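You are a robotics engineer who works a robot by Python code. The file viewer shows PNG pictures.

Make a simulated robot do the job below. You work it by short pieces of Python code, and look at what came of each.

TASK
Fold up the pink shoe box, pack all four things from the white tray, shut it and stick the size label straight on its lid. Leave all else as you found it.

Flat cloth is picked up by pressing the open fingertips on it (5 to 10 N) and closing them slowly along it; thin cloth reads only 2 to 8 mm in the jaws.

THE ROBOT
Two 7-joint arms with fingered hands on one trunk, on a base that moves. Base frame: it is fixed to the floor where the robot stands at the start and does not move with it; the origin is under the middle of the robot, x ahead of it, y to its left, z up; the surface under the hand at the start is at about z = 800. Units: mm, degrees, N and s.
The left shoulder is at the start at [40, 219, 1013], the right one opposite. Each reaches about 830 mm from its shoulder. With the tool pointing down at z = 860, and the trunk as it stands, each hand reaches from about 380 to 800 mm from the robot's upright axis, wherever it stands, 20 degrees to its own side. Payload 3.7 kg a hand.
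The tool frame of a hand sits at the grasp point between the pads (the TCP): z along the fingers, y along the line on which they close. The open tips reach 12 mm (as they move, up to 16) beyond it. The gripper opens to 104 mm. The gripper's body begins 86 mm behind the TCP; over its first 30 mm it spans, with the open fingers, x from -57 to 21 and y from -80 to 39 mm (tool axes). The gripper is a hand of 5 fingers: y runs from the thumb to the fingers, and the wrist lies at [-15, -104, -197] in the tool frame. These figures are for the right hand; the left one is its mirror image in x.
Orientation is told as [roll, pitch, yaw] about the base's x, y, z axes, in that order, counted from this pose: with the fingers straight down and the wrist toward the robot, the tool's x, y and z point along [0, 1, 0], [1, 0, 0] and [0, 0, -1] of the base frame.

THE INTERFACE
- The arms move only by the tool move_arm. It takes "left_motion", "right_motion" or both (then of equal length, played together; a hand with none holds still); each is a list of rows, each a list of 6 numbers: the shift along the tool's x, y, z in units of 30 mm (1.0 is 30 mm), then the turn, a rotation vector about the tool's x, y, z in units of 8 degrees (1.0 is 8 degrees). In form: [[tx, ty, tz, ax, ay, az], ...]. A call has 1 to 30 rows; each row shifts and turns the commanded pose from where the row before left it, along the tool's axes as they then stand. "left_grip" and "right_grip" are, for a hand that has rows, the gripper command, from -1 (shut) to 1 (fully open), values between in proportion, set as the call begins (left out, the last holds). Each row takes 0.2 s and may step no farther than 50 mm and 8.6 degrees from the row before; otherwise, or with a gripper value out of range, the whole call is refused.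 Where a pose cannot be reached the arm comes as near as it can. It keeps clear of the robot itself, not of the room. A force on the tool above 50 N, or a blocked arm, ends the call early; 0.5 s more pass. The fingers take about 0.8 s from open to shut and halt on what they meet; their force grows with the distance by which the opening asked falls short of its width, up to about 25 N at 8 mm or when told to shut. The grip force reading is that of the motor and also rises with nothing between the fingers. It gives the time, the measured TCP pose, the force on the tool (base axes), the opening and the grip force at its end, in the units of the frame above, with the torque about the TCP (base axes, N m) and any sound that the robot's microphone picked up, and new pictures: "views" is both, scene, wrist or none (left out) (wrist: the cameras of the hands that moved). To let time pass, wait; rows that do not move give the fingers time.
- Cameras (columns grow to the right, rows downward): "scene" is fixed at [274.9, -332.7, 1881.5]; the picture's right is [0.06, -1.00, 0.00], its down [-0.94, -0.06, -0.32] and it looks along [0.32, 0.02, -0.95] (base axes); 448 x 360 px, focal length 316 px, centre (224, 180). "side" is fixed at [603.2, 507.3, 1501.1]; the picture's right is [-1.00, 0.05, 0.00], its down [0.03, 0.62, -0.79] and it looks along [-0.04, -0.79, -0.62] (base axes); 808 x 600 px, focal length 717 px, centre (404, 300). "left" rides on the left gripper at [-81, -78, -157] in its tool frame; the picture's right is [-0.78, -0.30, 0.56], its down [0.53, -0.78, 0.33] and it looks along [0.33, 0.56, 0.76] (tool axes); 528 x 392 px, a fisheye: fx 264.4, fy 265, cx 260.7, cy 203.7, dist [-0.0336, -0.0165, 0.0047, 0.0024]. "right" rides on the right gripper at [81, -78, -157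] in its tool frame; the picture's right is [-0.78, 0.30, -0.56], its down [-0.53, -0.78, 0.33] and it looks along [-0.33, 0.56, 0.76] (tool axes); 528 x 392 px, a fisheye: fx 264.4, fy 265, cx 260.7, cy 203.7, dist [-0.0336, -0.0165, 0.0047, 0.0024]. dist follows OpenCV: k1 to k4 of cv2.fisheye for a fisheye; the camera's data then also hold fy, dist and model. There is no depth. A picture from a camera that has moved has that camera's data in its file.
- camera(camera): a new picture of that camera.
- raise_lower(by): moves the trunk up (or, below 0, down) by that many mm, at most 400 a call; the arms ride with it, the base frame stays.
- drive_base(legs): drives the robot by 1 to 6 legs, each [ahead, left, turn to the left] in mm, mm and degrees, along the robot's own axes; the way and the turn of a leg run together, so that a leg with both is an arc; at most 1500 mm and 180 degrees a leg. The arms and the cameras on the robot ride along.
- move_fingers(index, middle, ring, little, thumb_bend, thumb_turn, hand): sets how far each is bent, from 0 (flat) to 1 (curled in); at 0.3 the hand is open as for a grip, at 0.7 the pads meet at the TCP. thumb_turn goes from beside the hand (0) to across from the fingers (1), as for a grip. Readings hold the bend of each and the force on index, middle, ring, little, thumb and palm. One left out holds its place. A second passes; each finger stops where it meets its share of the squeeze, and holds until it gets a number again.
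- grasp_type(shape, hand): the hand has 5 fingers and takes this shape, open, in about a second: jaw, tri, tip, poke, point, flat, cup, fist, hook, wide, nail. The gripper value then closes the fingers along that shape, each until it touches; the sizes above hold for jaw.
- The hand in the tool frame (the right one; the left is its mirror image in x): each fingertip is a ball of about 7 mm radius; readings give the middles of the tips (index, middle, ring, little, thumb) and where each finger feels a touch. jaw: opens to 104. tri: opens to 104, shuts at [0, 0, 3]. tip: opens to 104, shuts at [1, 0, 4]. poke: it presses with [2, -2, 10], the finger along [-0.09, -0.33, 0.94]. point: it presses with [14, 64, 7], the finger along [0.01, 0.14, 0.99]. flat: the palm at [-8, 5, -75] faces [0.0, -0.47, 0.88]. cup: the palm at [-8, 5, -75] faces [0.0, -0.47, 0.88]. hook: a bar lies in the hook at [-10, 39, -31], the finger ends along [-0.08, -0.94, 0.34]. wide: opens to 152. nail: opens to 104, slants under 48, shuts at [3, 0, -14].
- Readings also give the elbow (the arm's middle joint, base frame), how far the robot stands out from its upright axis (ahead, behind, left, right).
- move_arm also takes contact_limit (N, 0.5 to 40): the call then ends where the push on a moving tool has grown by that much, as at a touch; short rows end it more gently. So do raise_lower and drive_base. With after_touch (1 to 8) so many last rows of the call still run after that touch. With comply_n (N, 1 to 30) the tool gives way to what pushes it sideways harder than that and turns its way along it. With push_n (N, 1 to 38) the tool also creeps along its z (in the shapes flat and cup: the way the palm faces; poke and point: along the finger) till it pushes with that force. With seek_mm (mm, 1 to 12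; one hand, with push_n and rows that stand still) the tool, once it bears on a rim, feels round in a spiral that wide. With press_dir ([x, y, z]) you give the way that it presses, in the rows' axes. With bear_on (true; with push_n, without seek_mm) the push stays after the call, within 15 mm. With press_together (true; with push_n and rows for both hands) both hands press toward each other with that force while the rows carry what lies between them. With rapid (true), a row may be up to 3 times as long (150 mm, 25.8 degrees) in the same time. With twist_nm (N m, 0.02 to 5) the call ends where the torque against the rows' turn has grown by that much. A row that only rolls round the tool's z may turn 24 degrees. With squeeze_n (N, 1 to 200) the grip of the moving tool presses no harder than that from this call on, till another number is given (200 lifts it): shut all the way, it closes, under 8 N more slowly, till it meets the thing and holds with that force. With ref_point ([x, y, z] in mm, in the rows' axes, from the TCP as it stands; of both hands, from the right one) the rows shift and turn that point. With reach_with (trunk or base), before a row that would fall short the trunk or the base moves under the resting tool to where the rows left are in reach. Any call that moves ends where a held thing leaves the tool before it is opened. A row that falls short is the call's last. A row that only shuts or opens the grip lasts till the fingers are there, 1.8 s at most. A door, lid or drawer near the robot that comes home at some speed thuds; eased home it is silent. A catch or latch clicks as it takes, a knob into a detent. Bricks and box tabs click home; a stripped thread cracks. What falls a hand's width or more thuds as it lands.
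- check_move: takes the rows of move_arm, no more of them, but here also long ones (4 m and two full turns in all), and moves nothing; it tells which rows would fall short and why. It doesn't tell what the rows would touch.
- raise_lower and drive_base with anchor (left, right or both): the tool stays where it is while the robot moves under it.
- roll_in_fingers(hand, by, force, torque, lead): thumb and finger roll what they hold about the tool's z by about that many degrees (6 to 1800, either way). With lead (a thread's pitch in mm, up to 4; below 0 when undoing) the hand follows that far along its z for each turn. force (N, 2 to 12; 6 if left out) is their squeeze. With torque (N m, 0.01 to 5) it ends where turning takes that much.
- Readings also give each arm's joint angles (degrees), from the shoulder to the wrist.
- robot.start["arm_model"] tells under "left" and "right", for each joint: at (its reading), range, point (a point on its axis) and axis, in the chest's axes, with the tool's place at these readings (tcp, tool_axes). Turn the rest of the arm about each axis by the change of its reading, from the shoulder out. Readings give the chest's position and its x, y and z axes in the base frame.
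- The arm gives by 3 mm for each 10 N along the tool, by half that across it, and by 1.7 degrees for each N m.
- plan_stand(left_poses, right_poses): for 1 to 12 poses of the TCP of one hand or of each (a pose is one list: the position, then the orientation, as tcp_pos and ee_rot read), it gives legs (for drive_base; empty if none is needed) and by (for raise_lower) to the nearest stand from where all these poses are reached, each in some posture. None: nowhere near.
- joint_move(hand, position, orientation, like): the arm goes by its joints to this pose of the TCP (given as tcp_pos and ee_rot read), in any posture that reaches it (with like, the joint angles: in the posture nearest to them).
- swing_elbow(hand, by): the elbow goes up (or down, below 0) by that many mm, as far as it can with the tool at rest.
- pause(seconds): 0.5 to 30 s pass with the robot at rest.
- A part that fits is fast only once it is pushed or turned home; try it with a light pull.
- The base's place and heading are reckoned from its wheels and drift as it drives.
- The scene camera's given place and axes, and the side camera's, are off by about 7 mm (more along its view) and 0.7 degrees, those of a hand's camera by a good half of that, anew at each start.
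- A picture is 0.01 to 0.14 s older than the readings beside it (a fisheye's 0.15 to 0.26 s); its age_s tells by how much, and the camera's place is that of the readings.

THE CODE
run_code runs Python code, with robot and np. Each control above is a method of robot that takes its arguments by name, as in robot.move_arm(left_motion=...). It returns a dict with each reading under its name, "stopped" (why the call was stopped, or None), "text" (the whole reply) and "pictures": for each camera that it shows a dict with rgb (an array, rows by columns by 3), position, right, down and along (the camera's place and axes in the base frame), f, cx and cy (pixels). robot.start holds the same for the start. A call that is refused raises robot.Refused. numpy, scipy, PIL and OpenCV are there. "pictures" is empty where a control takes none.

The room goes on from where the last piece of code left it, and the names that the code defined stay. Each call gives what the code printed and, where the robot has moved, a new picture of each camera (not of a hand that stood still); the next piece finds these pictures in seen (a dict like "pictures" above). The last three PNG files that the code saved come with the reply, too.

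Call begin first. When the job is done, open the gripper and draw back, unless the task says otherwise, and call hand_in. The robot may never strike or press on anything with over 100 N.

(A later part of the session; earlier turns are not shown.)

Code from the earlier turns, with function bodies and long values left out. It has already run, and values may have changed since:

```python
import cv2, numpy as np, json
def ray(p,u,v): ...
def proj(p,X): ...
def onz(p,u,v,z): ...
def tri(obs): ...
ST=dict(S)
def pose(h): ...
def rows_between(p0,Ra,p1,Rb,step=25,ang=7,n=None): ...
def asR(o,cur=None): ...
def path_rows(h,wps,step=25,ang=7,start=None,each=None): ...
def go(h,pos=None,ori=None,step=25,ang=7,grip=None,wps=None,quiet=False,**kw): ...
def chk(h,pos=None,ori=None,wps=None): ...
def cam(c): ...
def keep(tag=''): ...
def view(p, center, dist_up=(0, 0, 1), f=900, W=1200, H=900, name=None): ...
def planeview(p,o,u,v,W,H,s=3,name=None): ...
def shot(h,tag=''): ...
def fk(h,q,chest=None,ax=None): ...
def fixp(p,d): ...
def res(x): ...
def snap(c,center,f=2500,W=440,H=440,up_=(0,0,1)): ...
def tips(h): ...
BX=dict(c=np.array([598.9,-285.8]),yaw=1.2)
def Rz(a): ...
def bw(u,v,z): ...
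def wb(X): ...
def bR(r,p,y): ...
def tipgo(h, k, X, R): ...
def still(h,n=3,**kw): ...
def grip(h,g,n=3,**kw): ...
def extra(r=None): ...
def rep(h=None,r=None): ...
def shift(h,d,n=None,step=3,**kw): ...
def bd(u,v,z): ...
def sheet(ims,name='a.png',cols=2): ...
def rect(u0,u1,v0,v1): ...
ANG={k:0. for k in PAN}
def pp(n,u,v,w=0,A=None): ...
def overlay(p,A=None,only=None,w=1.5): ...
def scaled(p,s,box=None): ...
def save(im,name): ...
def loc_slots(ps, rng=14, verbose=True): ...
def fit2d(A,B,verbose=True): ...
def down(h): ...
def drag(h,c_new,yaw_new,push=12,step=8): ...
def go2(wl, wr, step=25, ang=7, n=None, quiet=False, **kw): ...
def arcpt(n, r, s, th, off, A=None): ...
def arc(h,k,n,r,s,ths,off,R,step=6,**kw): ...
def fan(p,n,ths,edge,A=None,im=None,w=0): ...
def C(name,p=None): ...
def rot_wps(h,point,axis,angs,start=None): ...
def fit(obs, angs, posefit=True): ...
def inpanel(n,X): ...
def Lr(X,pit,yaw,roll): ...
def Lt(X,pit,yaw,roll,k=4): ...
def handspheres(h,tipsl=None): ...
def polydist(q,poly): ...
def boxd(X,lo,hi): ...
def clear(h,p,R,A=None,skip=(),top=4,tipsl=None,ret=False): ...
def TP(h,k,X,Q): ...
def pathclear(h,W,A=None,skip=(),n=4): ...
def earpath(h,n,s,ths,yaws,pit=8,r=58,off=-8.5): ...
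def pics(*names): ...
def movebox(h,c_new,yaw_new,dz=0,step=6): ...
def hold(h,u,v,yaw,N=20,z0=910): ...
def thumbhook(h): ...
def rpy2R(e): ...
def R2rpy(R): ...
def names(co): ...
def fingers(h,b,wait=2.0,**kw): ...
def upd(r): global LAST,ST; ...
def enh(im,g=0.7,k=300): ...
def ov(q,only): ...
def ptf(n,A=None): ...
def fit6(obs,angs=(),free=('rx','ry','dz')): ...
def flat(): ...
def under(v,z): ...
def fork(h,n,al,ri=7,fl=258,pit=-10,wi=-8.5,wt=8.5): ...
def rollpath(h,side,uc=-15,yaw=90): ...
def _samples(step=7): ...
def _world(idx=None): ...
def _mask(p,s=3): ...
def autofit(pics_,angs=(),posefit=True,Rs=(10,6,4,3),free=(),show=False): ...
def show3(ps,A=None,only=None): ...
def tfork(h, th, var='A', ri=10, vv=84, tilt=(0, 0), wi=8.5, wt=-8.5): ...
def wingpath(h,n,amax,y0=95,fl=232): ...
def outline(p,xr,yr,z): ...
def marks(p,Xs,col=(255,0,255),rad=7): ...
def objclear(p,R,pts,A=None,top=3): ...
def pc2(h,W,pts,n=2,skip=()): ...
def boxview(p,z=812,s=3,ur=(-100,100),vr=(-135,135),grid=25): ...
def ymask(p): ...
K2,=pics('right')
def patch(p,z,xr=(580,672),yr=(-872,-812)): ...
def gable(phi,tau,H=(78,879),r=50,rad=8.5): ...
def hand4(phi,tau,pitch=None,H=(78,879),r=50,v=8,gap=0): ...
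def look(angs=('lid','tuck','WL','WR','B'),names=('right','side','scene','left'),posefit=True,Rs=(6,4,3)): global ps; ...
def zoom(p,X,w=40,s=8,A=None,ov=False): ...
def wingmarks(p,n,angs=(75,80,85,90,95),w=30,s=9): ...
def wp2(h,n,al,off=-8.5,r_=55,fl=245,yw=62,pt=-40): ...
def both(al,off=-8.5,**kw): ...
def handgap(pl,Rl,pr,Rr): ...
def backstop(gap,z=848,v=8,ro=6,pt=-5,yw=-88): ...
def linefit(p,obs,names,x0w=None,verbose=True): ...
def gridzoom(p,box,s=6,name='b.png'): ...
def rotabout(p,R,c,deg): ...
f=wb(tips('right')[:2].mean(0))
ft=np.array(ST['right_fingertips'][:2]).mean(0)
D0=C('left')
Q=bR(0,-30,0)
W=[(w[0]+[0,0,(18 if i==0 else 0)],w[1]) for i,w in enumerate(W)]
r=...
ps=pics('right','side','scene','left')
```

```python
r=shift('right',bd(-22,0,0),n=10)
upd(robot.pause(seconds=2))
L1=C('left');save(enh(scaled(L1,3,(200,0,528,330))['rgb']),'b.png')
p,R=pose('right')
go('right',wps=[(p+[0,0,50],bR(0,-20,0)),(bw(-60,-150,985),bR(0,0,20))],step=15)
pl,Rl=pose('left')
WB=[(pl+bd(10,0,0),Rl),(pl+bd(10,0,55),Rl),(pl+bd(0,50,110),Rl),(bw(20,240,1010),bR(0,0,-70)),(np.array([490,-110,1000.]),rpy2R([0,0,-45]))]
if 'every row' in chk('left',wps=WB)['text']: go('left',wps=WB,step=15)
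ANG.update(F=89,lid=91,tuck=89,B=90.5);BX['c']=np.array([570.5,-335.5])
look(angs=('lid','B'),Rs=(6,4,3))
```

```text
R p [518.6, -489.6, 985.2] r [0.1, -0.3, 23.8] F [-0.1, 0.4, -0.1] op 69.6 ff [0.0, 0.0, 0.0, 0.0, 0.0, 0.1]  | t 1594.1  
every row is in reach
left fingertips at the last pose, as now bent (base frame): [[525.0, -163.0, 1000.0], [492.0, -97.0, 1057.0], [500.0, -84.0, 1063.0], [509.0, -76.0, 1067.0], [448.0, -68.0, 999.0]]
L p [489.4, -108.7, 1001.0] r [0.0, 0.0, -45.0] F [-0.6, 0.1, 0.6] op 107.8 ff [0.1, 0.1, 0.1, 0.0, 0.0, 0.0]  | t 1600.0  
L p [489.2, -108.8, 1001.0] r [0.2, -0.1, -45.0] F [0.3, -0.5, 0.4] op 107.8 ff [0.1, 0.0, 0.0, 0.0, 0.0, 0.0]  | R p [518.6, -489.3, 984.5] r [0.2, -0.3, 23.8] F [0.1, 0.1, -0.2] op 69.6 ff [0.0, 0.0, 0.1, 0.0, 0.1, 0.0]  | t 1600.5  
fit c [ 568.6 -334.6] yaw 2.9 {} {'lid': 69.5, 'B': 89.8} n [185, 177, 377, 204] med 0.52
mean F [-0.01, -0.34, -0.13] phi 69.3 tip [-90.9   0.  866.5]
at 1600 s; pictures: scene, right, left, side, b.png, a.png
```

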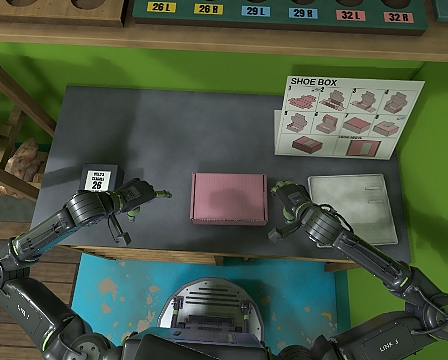

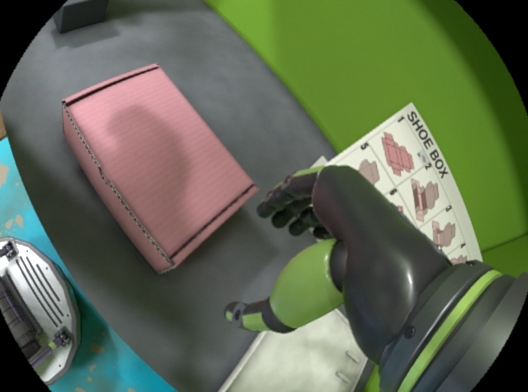

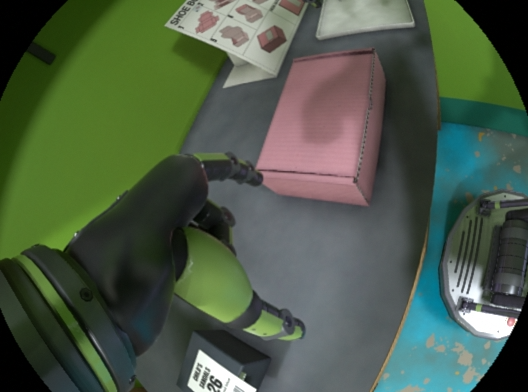

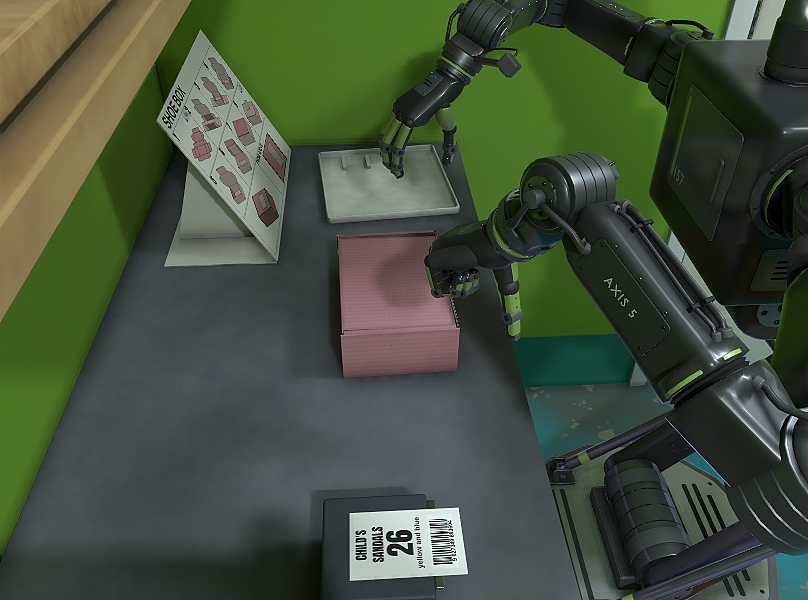

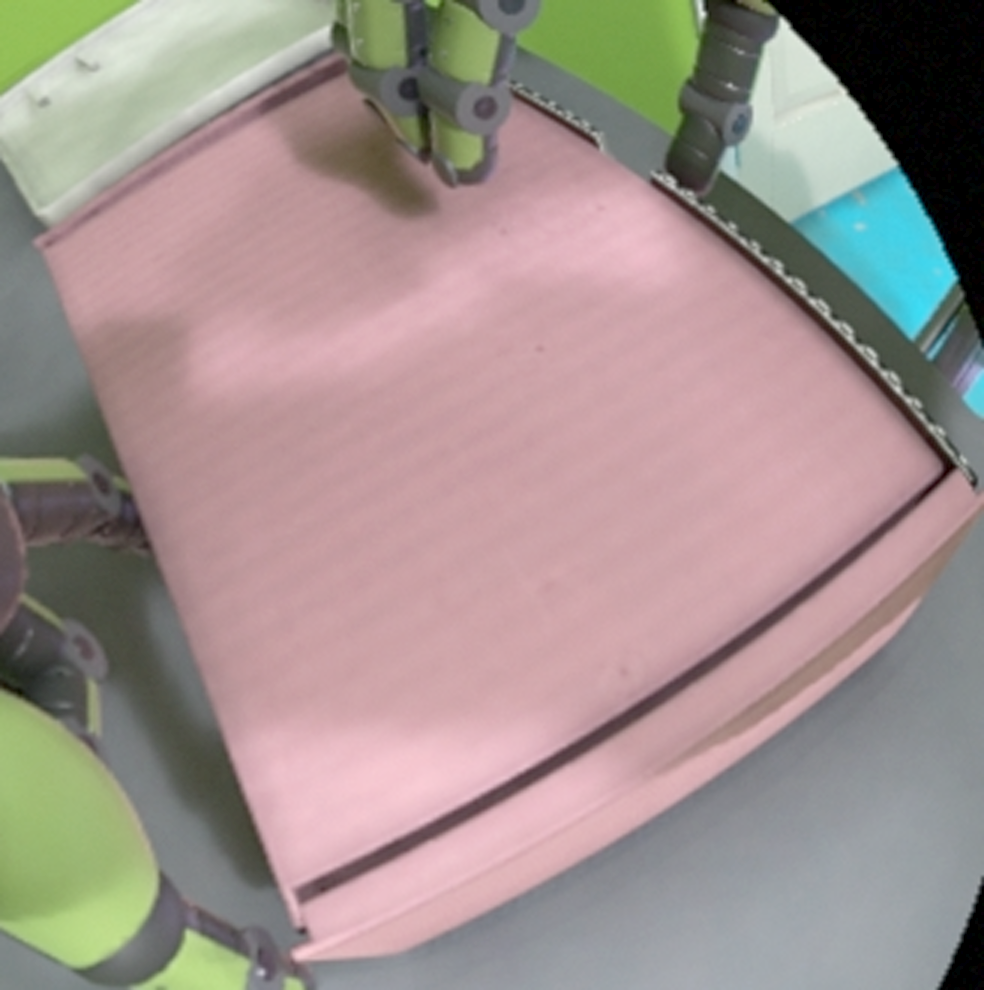

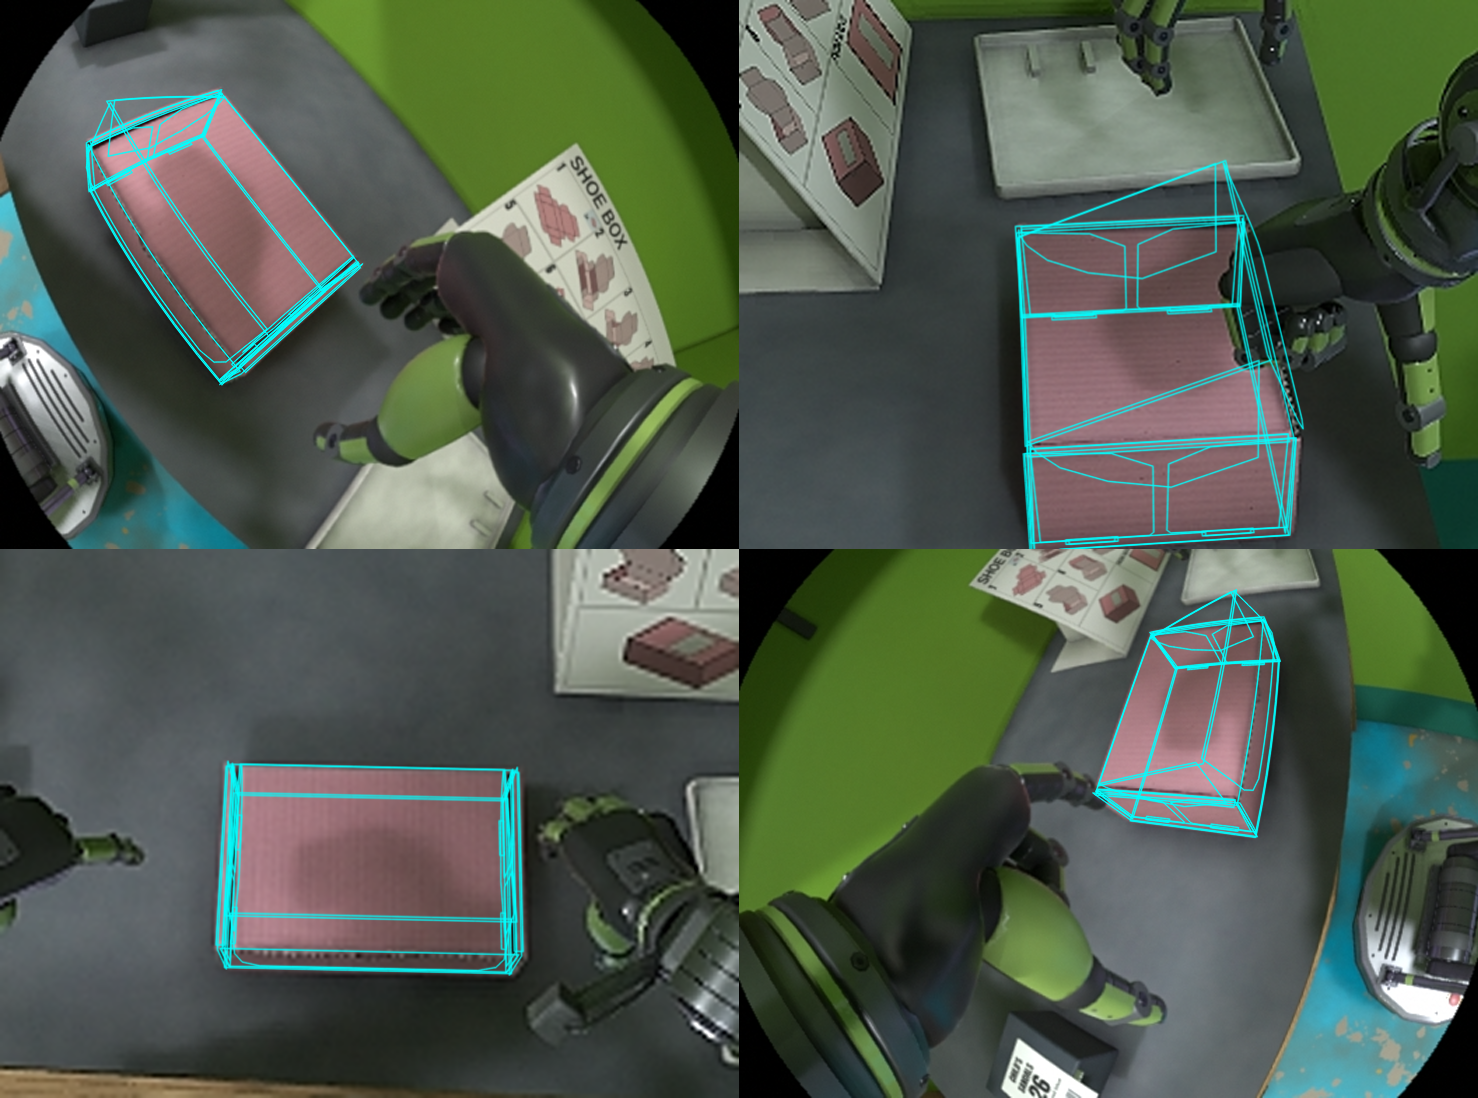

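```python
ANG.update(lid=91.3,B=90.3,F=89,tuck=89)
upd(robot.grasp_type(shape='jaw',hand='left'))
W=[([470,0,1010],rpy2R([0,0,-20])),([520,40,985],rpy2R([0,0,0]))]
if 'every row' in chk('left',wps=W)['text']: go('left',wps=W,step=20)
LA,=pics('left')
save(enh(scaled(K2,4,(170,0,470,200))['rgb'],0.9,270),'b.png')
save(enh(scaled(LA,2.5)['rgb']),'c.png')
```

```text
every row is in reach
left fingertips at the last pose, as now bent (base frame): [[579.0, 33.0, 981.0], [572.0, 50.0, 980.0], [572.0, 67.0, 982.0], [569.0, 82.0, 999.0], [460.0, 39.0, 983.0]]
L p [519.1, 39.1, 984.0] r [-0.5, 0.3, 0.0] F [0.6, 0.3, -0.5] op 97.0 ff [0.1, 0.1, 0.0, 0.0, 0.1, 0.1]  | t 1604.1
at 1605 s; pictures: scene, left, side, b.png, c.png
```

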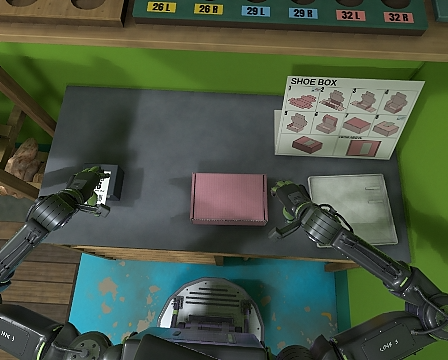

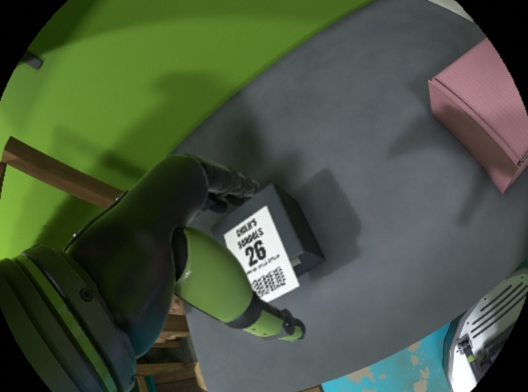

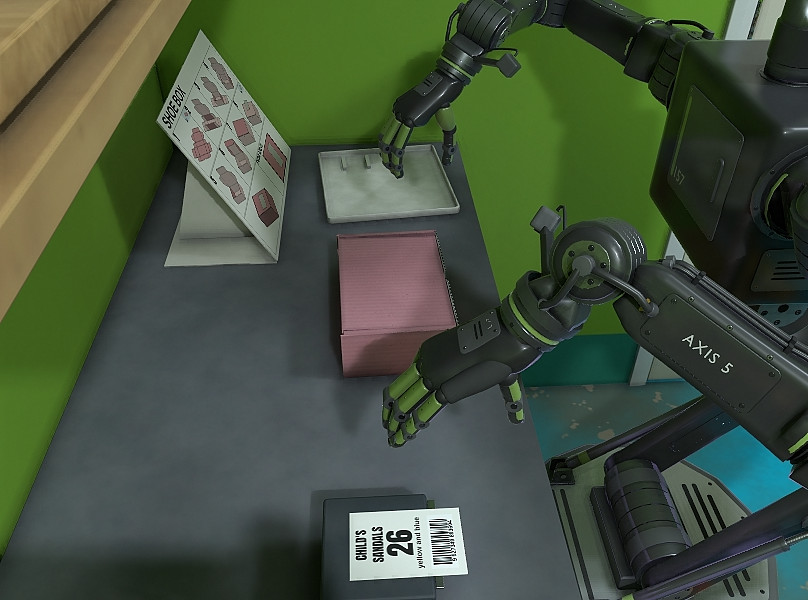

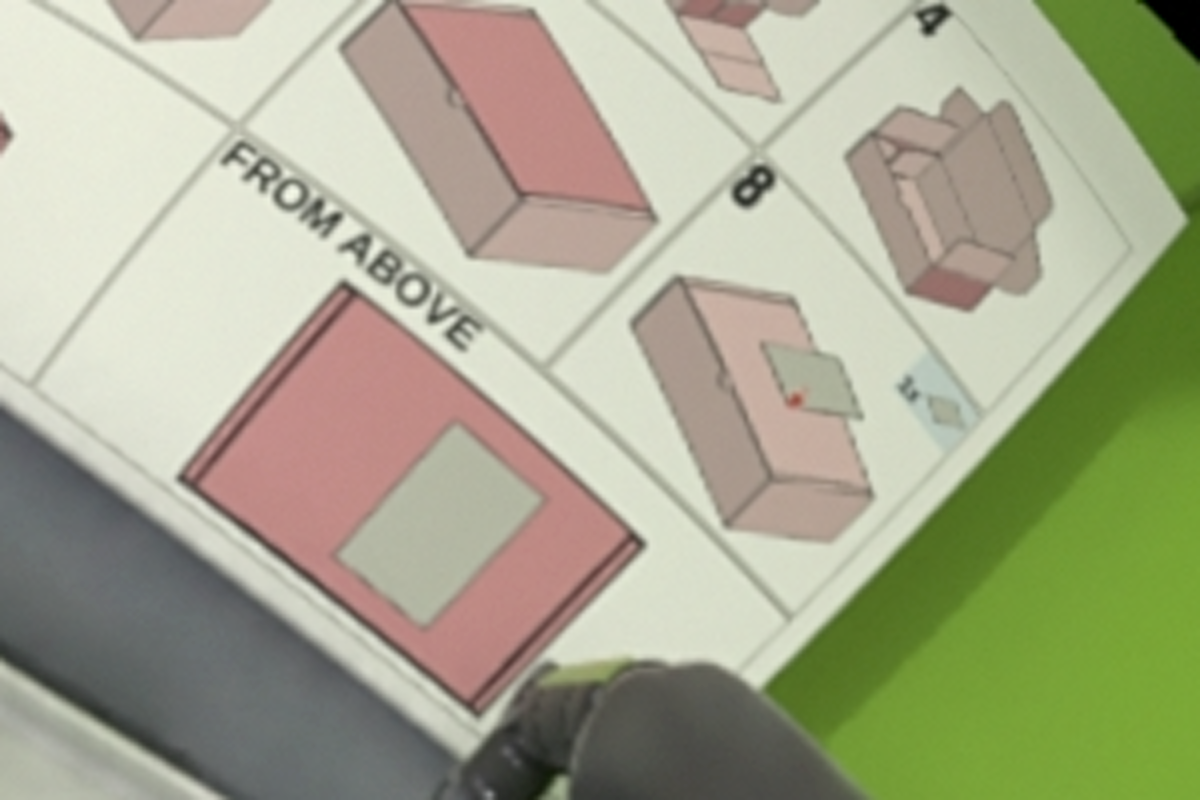

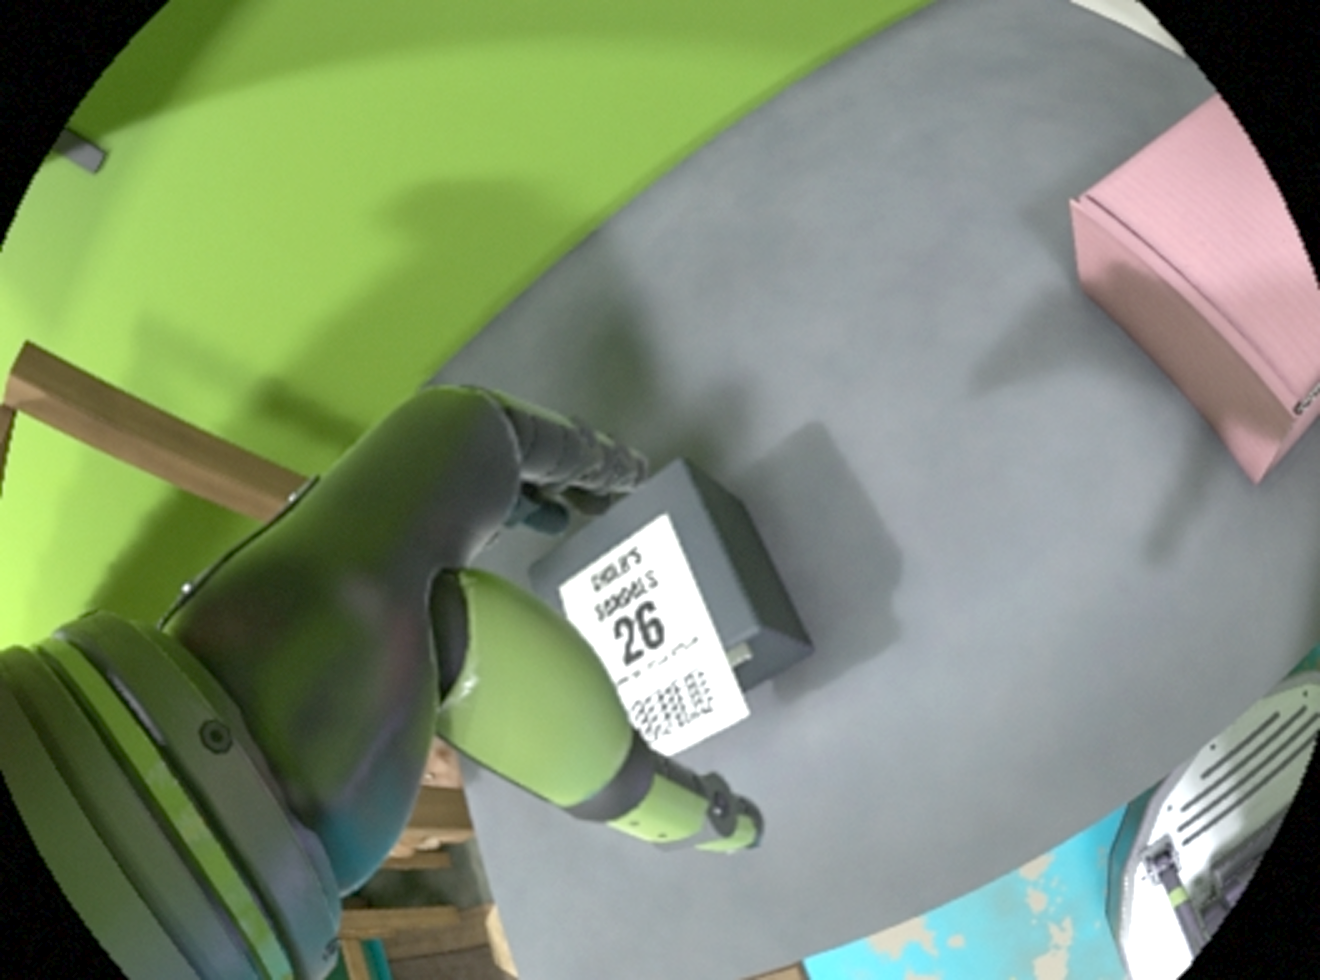

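```python
qk=scaled(K2,4,(170,0,470,200))
def und(p,pts,look):
    a=look/np.linalg.norm(look);r_=np.cross(a,[0,0,1]);r_/=np.linalg.norm(r_);d_=np.cross(a,r_)
    D=np.array([ray(p,*t)[1] for t in pts]);return np.stack([D@r_/(D@a),D@d_/(D@a)],1).astype(np.float32)
lk=ray(qk,420,500)[1]
Hm=cv2.getPerspectiveTransform(und(qk,[(347,285),(642,543),(477,712),(181,478)],lk),np.float32([[124.5,80.5],[-124.5,80.5],[-124.5,-80.5],[124.5,-80.5]]))
Lc=cv2.perspectiveTransform(und(qk,[(456,421),(545,498),(424,630),(333,556)],lk)[None],Hm)[0];print('label v,u',Lc.round(1),Lc.mean(0))
for pt in(-60,-70,-80):
  for yw in(0,-20):
    W=[([480,80,960],rpy2R([0,-35,yw])),([470,106,900],rpy2R([0,pt,yw])),([520,106,876],rpy2R([0,pt,yw]))]
    r=robot.check_move(left_motion=path_rows('left',W,150,30));print(pt,yw,r['text'].split('\n')[0][:230],clear('left',np.array(W[-1][0],float),W[-1][1],top=3))
    W2=W+[([520,106,940],W[-1][1]),(bw(-50,-19,940),bR(0,pt,yw)),(bw(-50,-19,900),bR(0,pt,yw))]
    r=robot.check_move(left_motion=path_rows('left',W2,150,30));print('     box',r['text'].split('\n')[0][:230])
```

```text
label v,u [[ 18.   57.8]
 [-56.9  58.3]
 [-58.8 -60.1]
 [ 18.1 -59.8]] [-19.9  -0.9]
-60 0 every row is in reach th/disp:11 th/table:16 f1/disp:40
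     box every row is in reach
-60 -20 every row is in reach th/disp:10 th/table:16 f1/disp:40
     box every row is in reach
-70 0 every row is in reach th/disp:2 th/table:12 flange/table:30
     box every row is in reach
-70 -20 every row is in reach th/disp:1 th/table:12 flange/table:26
     box every row is in reach
-80 0 every row is in reach th/disp:-8 flange/table:5 th/table:9
     box every row is in reach
-80 -20 every row is in reach th/disp:-8 flange/table:-1 th/table:9
     box every row is in reach
at 1608 s; pictures: scene, side
```

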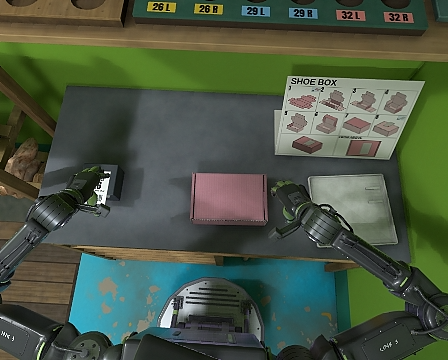

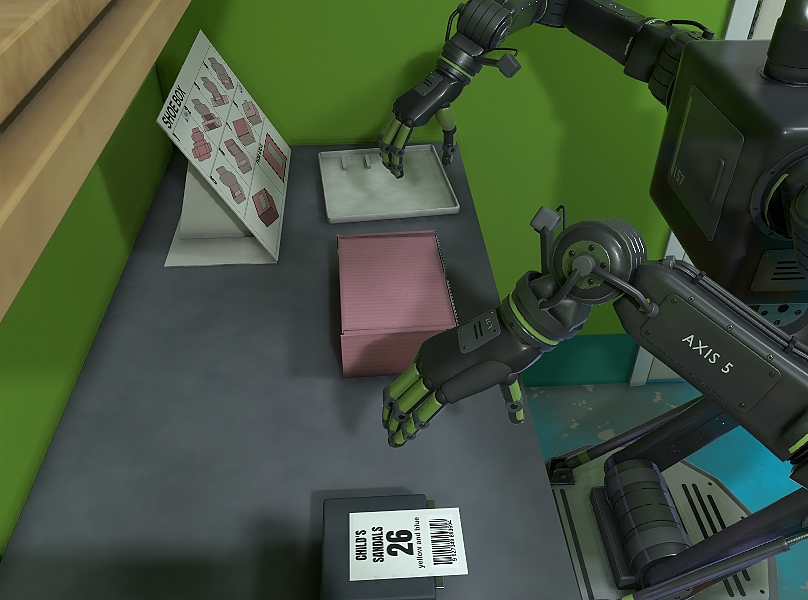

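```python
upd(robot.grasp_type(shape='tri',hand='left'));grip('left',-0.3,n=5)
W=[([470,80,965],rpy2R([0,-35,0])),([460,104,915],rpy2R([0,-62,0])),([462,105,890],rpy2R([0,-68,0]))]
pathclear('left',W,n=2)
go('left',wps=W,step=15,ang=5,contact_limit=5)
LB,s_,c_=pics('left','side','scene');rep('left');print(ST['left_elbow'],ST['left_joint angles'])
vw=view(LB,[560,105,865],f=1100,W=1200,H=900);save(enh(vw['rgb']),'b.png')
save(scaled(s_,5,(300,470,560,600))['rgb'],'c.png')
```

```text
th/disp:87 f0/disp:93 f1/disp:95
   th/disp:85 f0/disp:93 f1/disp:95
--
   th/disp:65 f0/disp:75 f1/disp:77
   th/disp:54 f0/disp:60 f1/disp:62
--
   th/disp:50 f0/disp:50 f1/disp:52
   f0/disp:42 f1/disp:43 th/disp:47
--
L p [461.1, 104.6, 890.1] r [0.4, -67.9, -0.4] F [-0.4, 0.5, -0.9] op 37.3 ff [0.1, 0.1, 0.0, 0.0, 0.1, 0.1]  | t 1620.8  
L p [462.7, 105.1, 890.2] r [0.4, -67.8, -0.5] F [0.0, 0.5, 0.9] op 37.3 ff [0.1, 0.0, 0.0, 0.0, 0.0, 0.1]  | t 1621.3  
[118.4, 247.5, 1100.7] [78.6, 90.4, -142.0, 119.9, -84.9, -79.5, 149.9]
at 1621 s; pictures: scene, left, side, b.png, c.png
```

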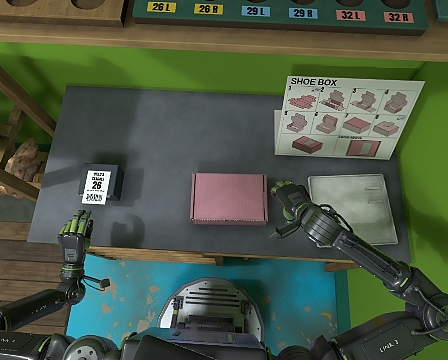

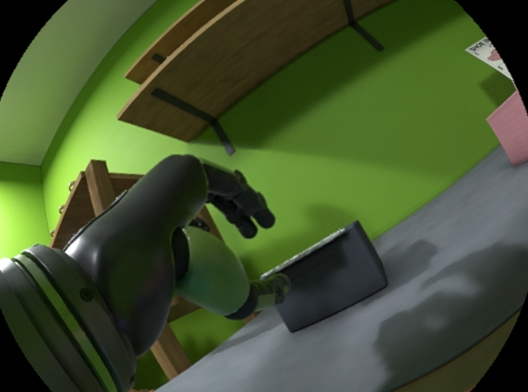

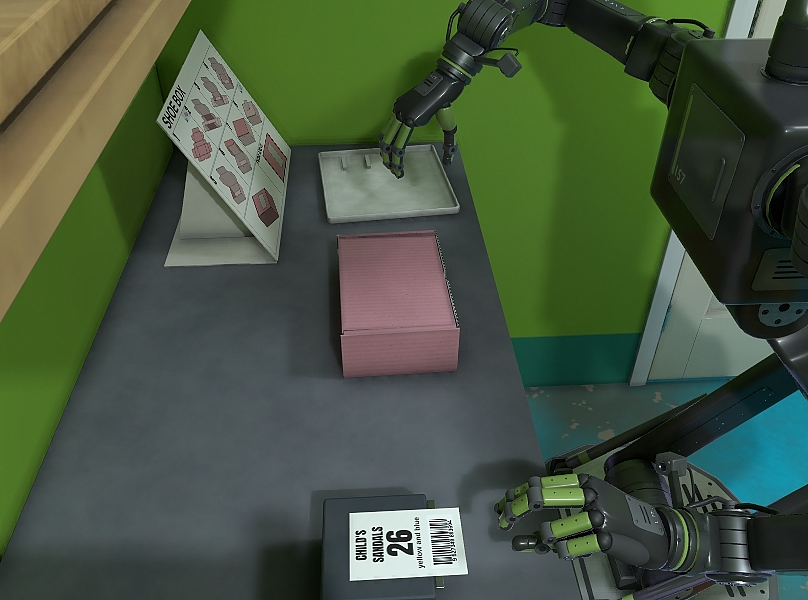

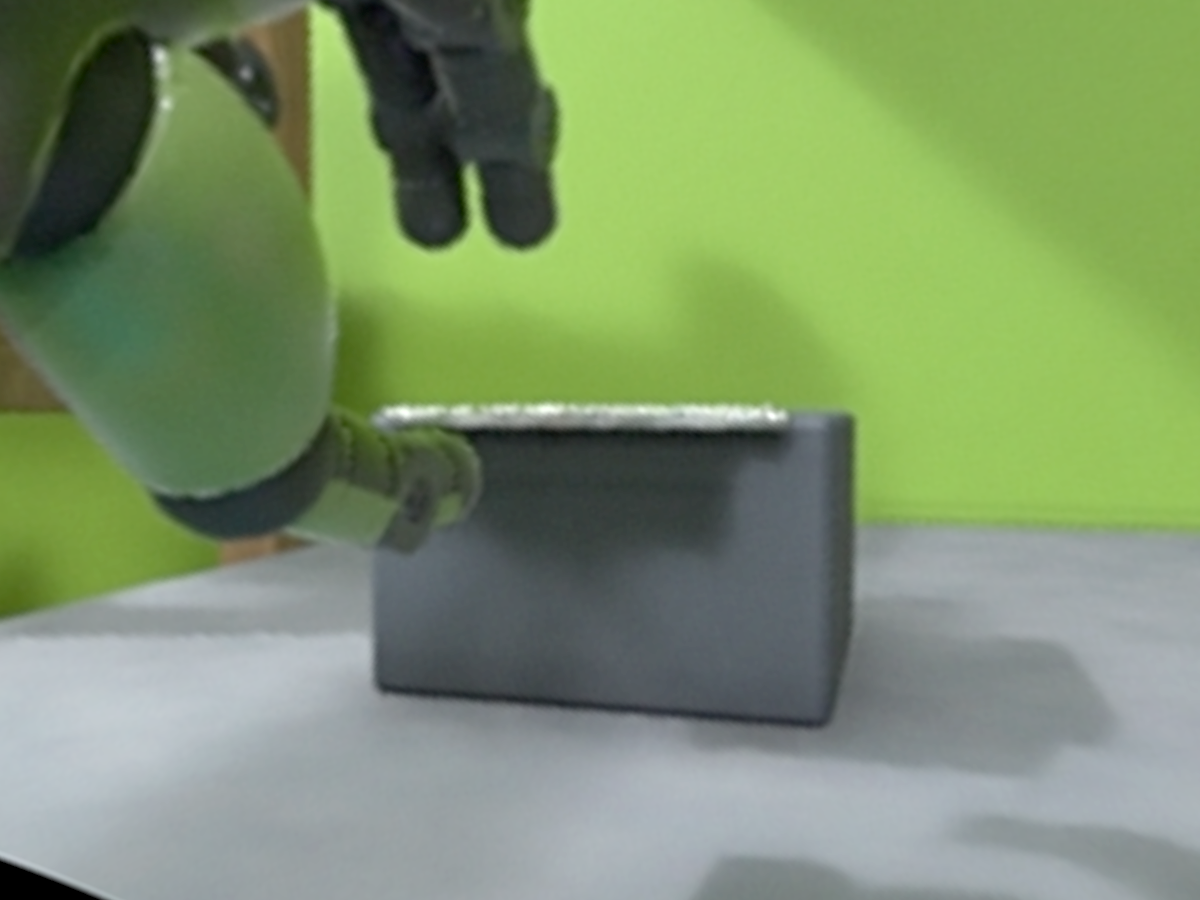

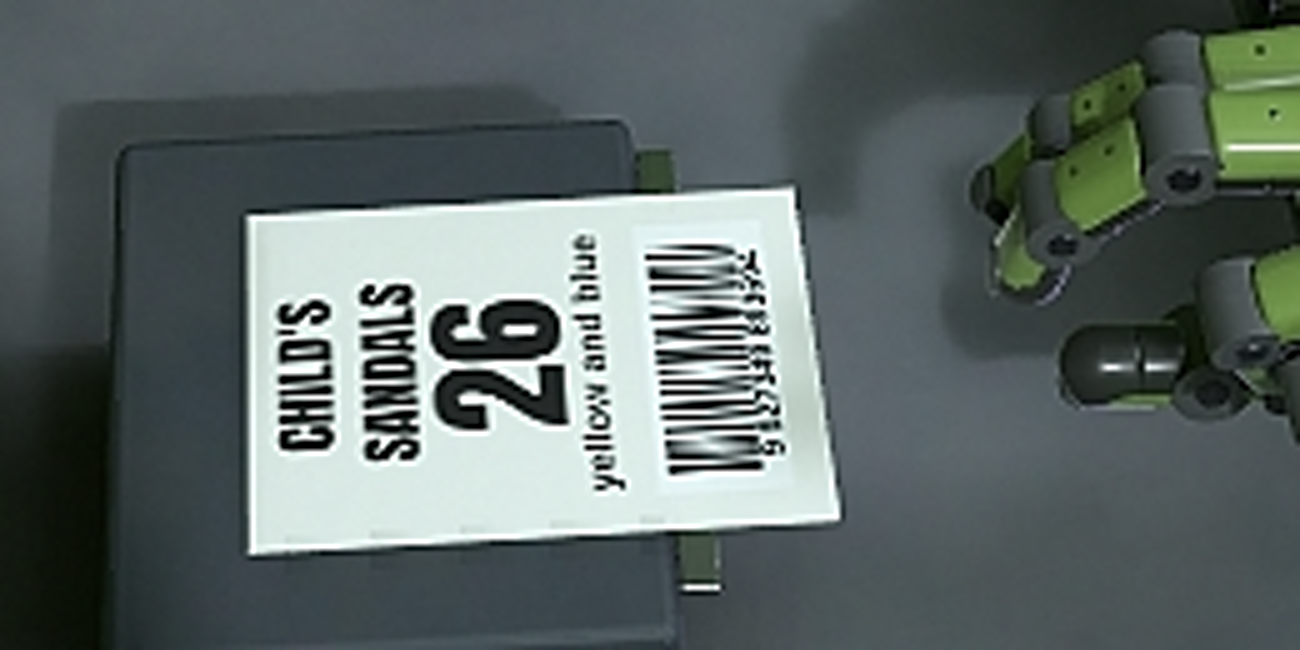

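```python
qs=scaled(s_,5,(300,470,560,600));qa=scaled(LA,2.5)
print(LB['position'])
cs={'FR':[(qs,795,186),(qa,749,714)],'BR':[(qs,246,213),(qa,667,515)],'BL':[(qs,248,556),(qa,560,586)],'FL':[(qs,842,520)]}
for k,o in cs.items():
    print(k,[onz(*t,875).round(1) for t in o],tri(o) if len(o)>1 else '')
for uv in((600,429),(600,407),(787,410),(790,425),(385,422),(850,412),(830,724),(377,690)):
    o,d=ray(vw,*uv);print(uv,[(o+d*(x-o[0])/d[0]).round(1).tolist() for x in(510,544,624)])
```

```text
[288.8  24.4 877. ]
FR [array([510.3,  65.7, 875. ]), array([512.1,  67.7, 875. ])] (array([511. ,  67. , 877.2]), [0.5, 0.5])
BR [array([625.1,  67.6, 875. ]), array([624.3,  69.6, 875. ])] (array([624.4,  68.9, 876. ]), [0.8, 0.8])
BL [array([623.5, 144.8, 875. ]), array([624.8, 145. , 875. ])] (array([623.9, 144.8, 875.5]), [0.5, 0.5])
FL [array([509.1, 142.1, 875. ])] 
(600, 429) [[510.0, 90.1, 871.6], [544.0, 100.2, 870.8], [624.0, 124.0, 868.8]]
(600, 407) [[510.0, 90.1, 876.2], [544.0, 100.2, 876.1], [624.0, 124.0, 875.8]]
(787, 410) [[510.0, 51.2, 875.7], [544.0, 55.3, 875.5], [624.0, 65.0, 875.0]]
(790, 425) [[510.0, 50.6, 872.7], [544.0, 54.6, 872.0], [624.0, 64.1, 870.5]]
(385, 422) [[510.0, 140.1, 872.9], [544.0, 157.9, 872.2], [624.0, 199.7, 870.7]]
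(850, 412) [[510.0, 38.9, 875.3], [544.0, 41.1, 875.0], [624.0, 46.4, 874.4]]
(830, 724) [[510.0, 42.2, 813.0], [544.0, 45.0, 803.2], [624.0, 51.4, 780.1]]
(377, 690) [[510.0, 142.6, 812.4], [544.0, 160.8, 802.4], [624.0, 203.6, 779.1]]
at 1621 s; pictures: none, as the robot has not moved
```

```python
RL=rpy2R([0,-72,1])
go('left',[480,104.2,874.5],RL,step=6,ang=2,contact_limit=3)
go('left',[517.5,104.8,874.5],RL,step=4,contact_limit=2.5)
LC,s_=pics('left','side');rep('left');print(tips('left')[[0,1,4]].round(1))
vw=view(LC,[530,105,872],f=1300,W=1200,H=700);save(enh(vw['rgb']),'b.png')
save(scaled(s_,5,(300,470,560,600))['rgb'],'c.png')
```

```text
L p [478.9, 103.4, 875.0] r [0.6, -72.5, 0.7] F [-0.9, -0.1, 0.3] op 37.3 ff [0.0, 0.0, 0.0, 0.0, 0.0, 0.0]  | t 1622.8  
L p [518.6, 105.5, 873.1] r [0.4, -71.9, 1.0] F [0.1, -0.1, -1.0] op 37.3 ff [0.0, 0.1, 0.0, 0.1, 0.1, 0.0]  | t 1625.2  
L p [518.5, 105.3, 873.3] r [0.3, -71.9, 1.0] F [0.4, 0.3, 0.0] op 37.3 ff [0.0, 0.0, 0.0, 0.1, 0.1, 0.0]  | t 1625.7  
[[530.2  97.  895.6]
 [528.8 114.8 896.9]
 [512.8 105.6 847.5]]
at 1626 s; pictures: scene, left, side, b.png, c.png
```

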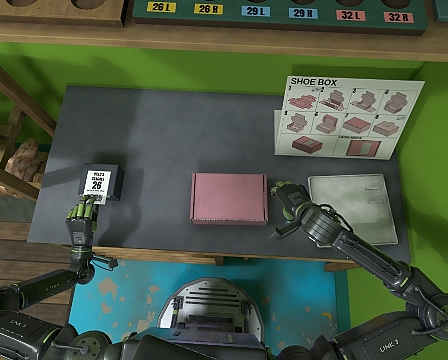

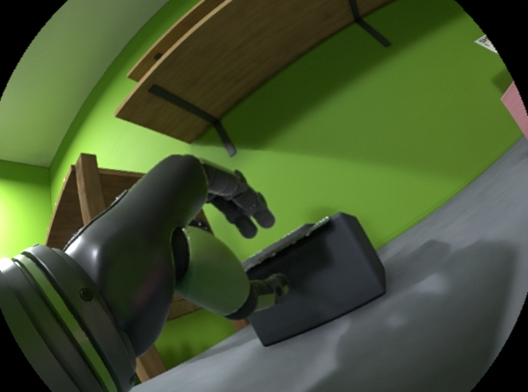

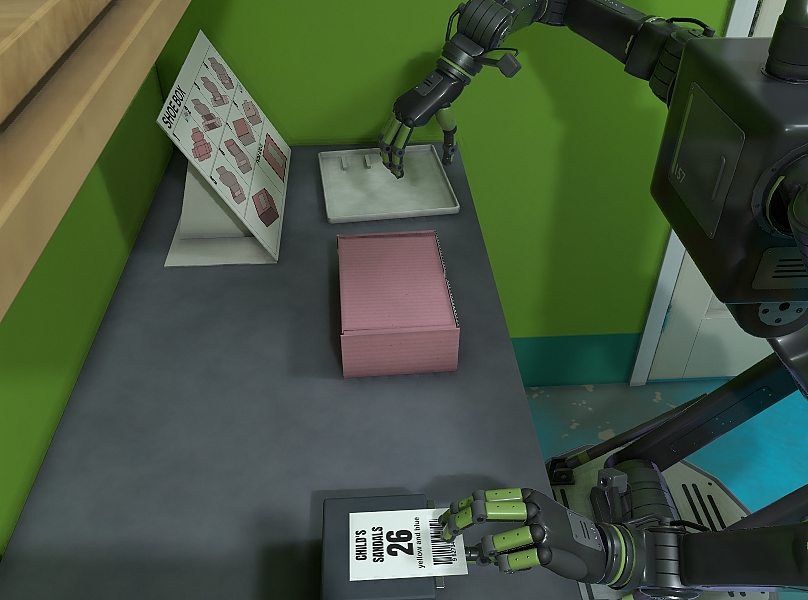

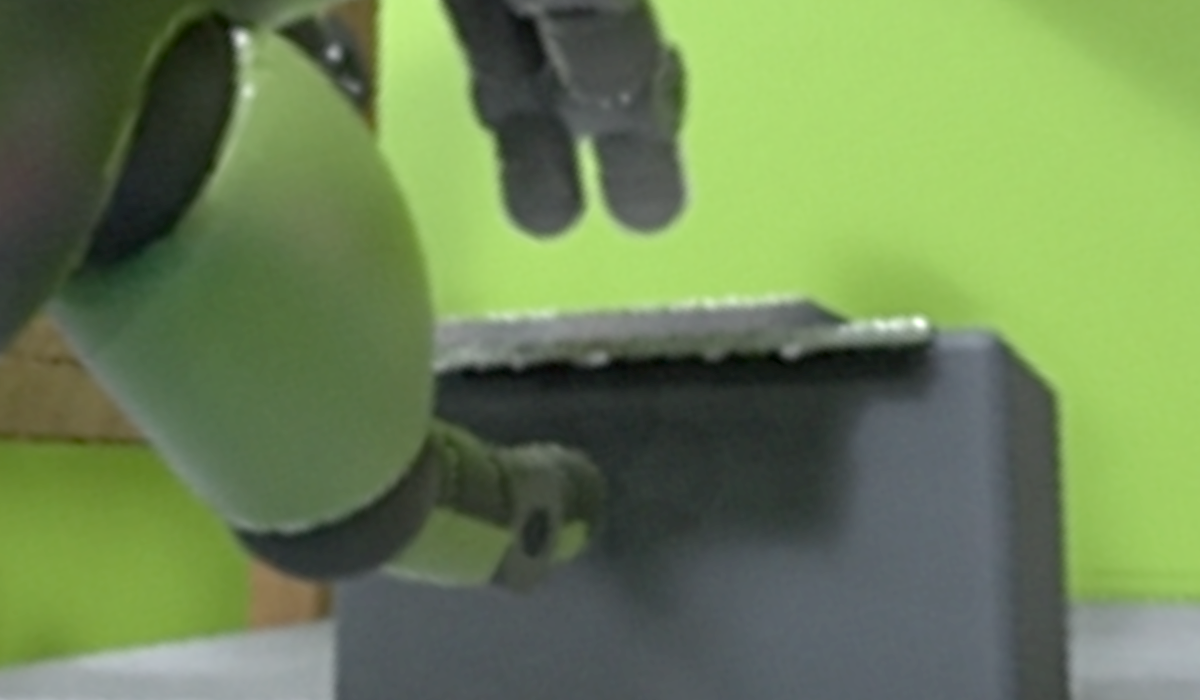

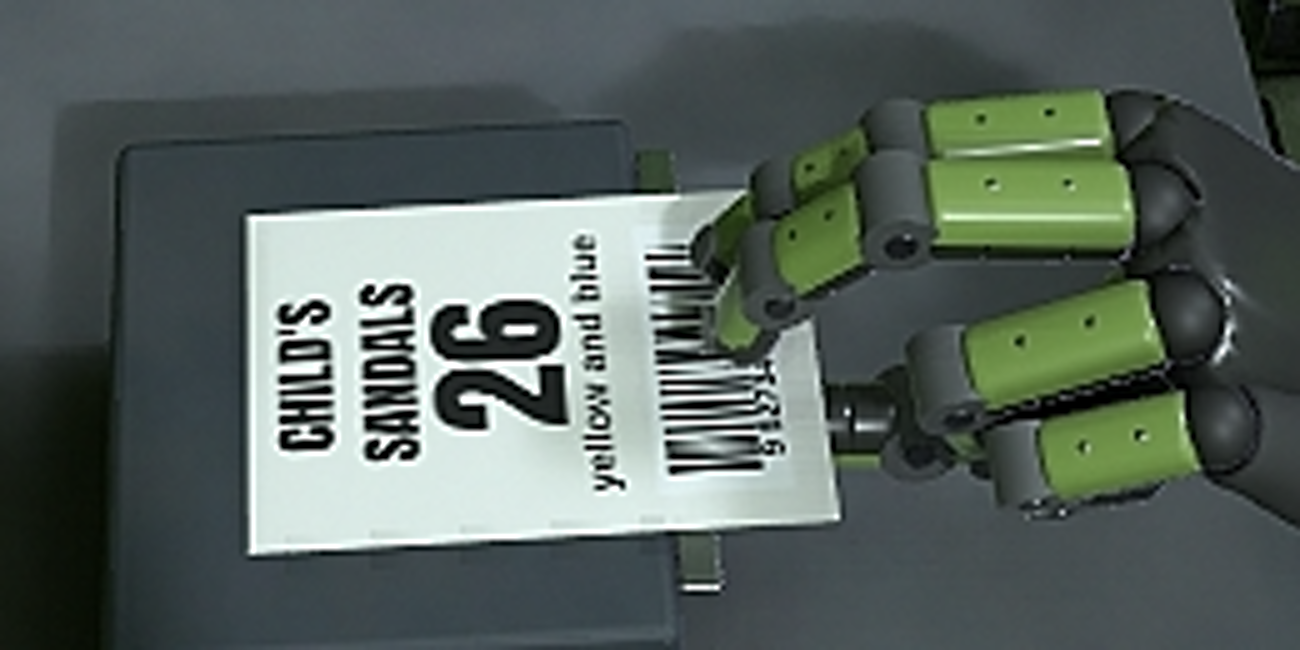

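```python
for uv in((620,309),(800,301)):
    o,d=ray(vw,*uv);print((o+d*(510-o[0])/d[0]).round(1))
print(proj(vw,tips('left')[[0,1,4]]).round(0))
go('left',[518.5,105,875.8],RL,step=2)
grip('left',-0.7,n=4);rep('left')
r=still('left',n=8,left_grip=-1,squeeze_n=8);rep('left');print(ST['left_fingertips'],ST['left_torque'] if 'left_torque' in ST else '')
LD,s_=pics('left','side');rep('left')
vw=view(LD,[530,105,872],f=1300,W=1200,H=700);save(enh(vw['rgb']),'b.png')
save(scaled(s_,5,(300,470,560,600))['rgb'],'c.png')
```

```text
[510.   92.9 875. ]
[510.   67.5 874.6]
[[648. 196.]
 [541. 197.]
 [546. 510.]]
L p [518.8, 106.5, 877.5] r [0.1, -71.9, 0.6] F [0.3, -0.1, 0.6] op 37.3 ff [0.1, 0.1, 0.1, 0.0, 0.0, 0.1]  | t 1626.3  
L p [518.9, 106.3, 877.4] r [0.1, -71.9, 0.6] F [-0.1, 0.0, -0.6] op 14.9 ff [0.0, 0.0, 0.0, 0.0, 0.0, 0.1]  | t 1628.2  
L p [518.7, 106.1, 877.9] r [0.0, -72.0, 0.7] F [0.0, -0.1, 1.6] op 0.0 ff [6.1, 2.5, 0.0, 0.0, 7.3, 0.1] [[-8.2, 0.8, 5.2], [8.8, 1.0, 5.1], None, None, [-0.4, -2.5, 0.0]] | t 1631.0  
[[-9.1, 4.9, 6.1], [9.1, 6.0, 3.6], [24.9, -5.2, -65.2], [37.7, -5.5, -69.8], [-0.2, -6.5, 3.8]] [-0.01, -0.06, -0.02]
L p [518.7, 106.1, 877.9] r [0.0, -72.0, 0.7] F [0.1, 0.3, 1.7] op 0.0 ff [6.1, 2.5, 0.1, 0.1, 7.3, 0.0] [[-7.8, 0.6, 6.3], [8.6, 1.5, 5.0], None, None, [-0.3, -1.2, 0.3]] | t 1631.5
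at 1632 s; pictures: scene, left, side, b.png, c.png
```

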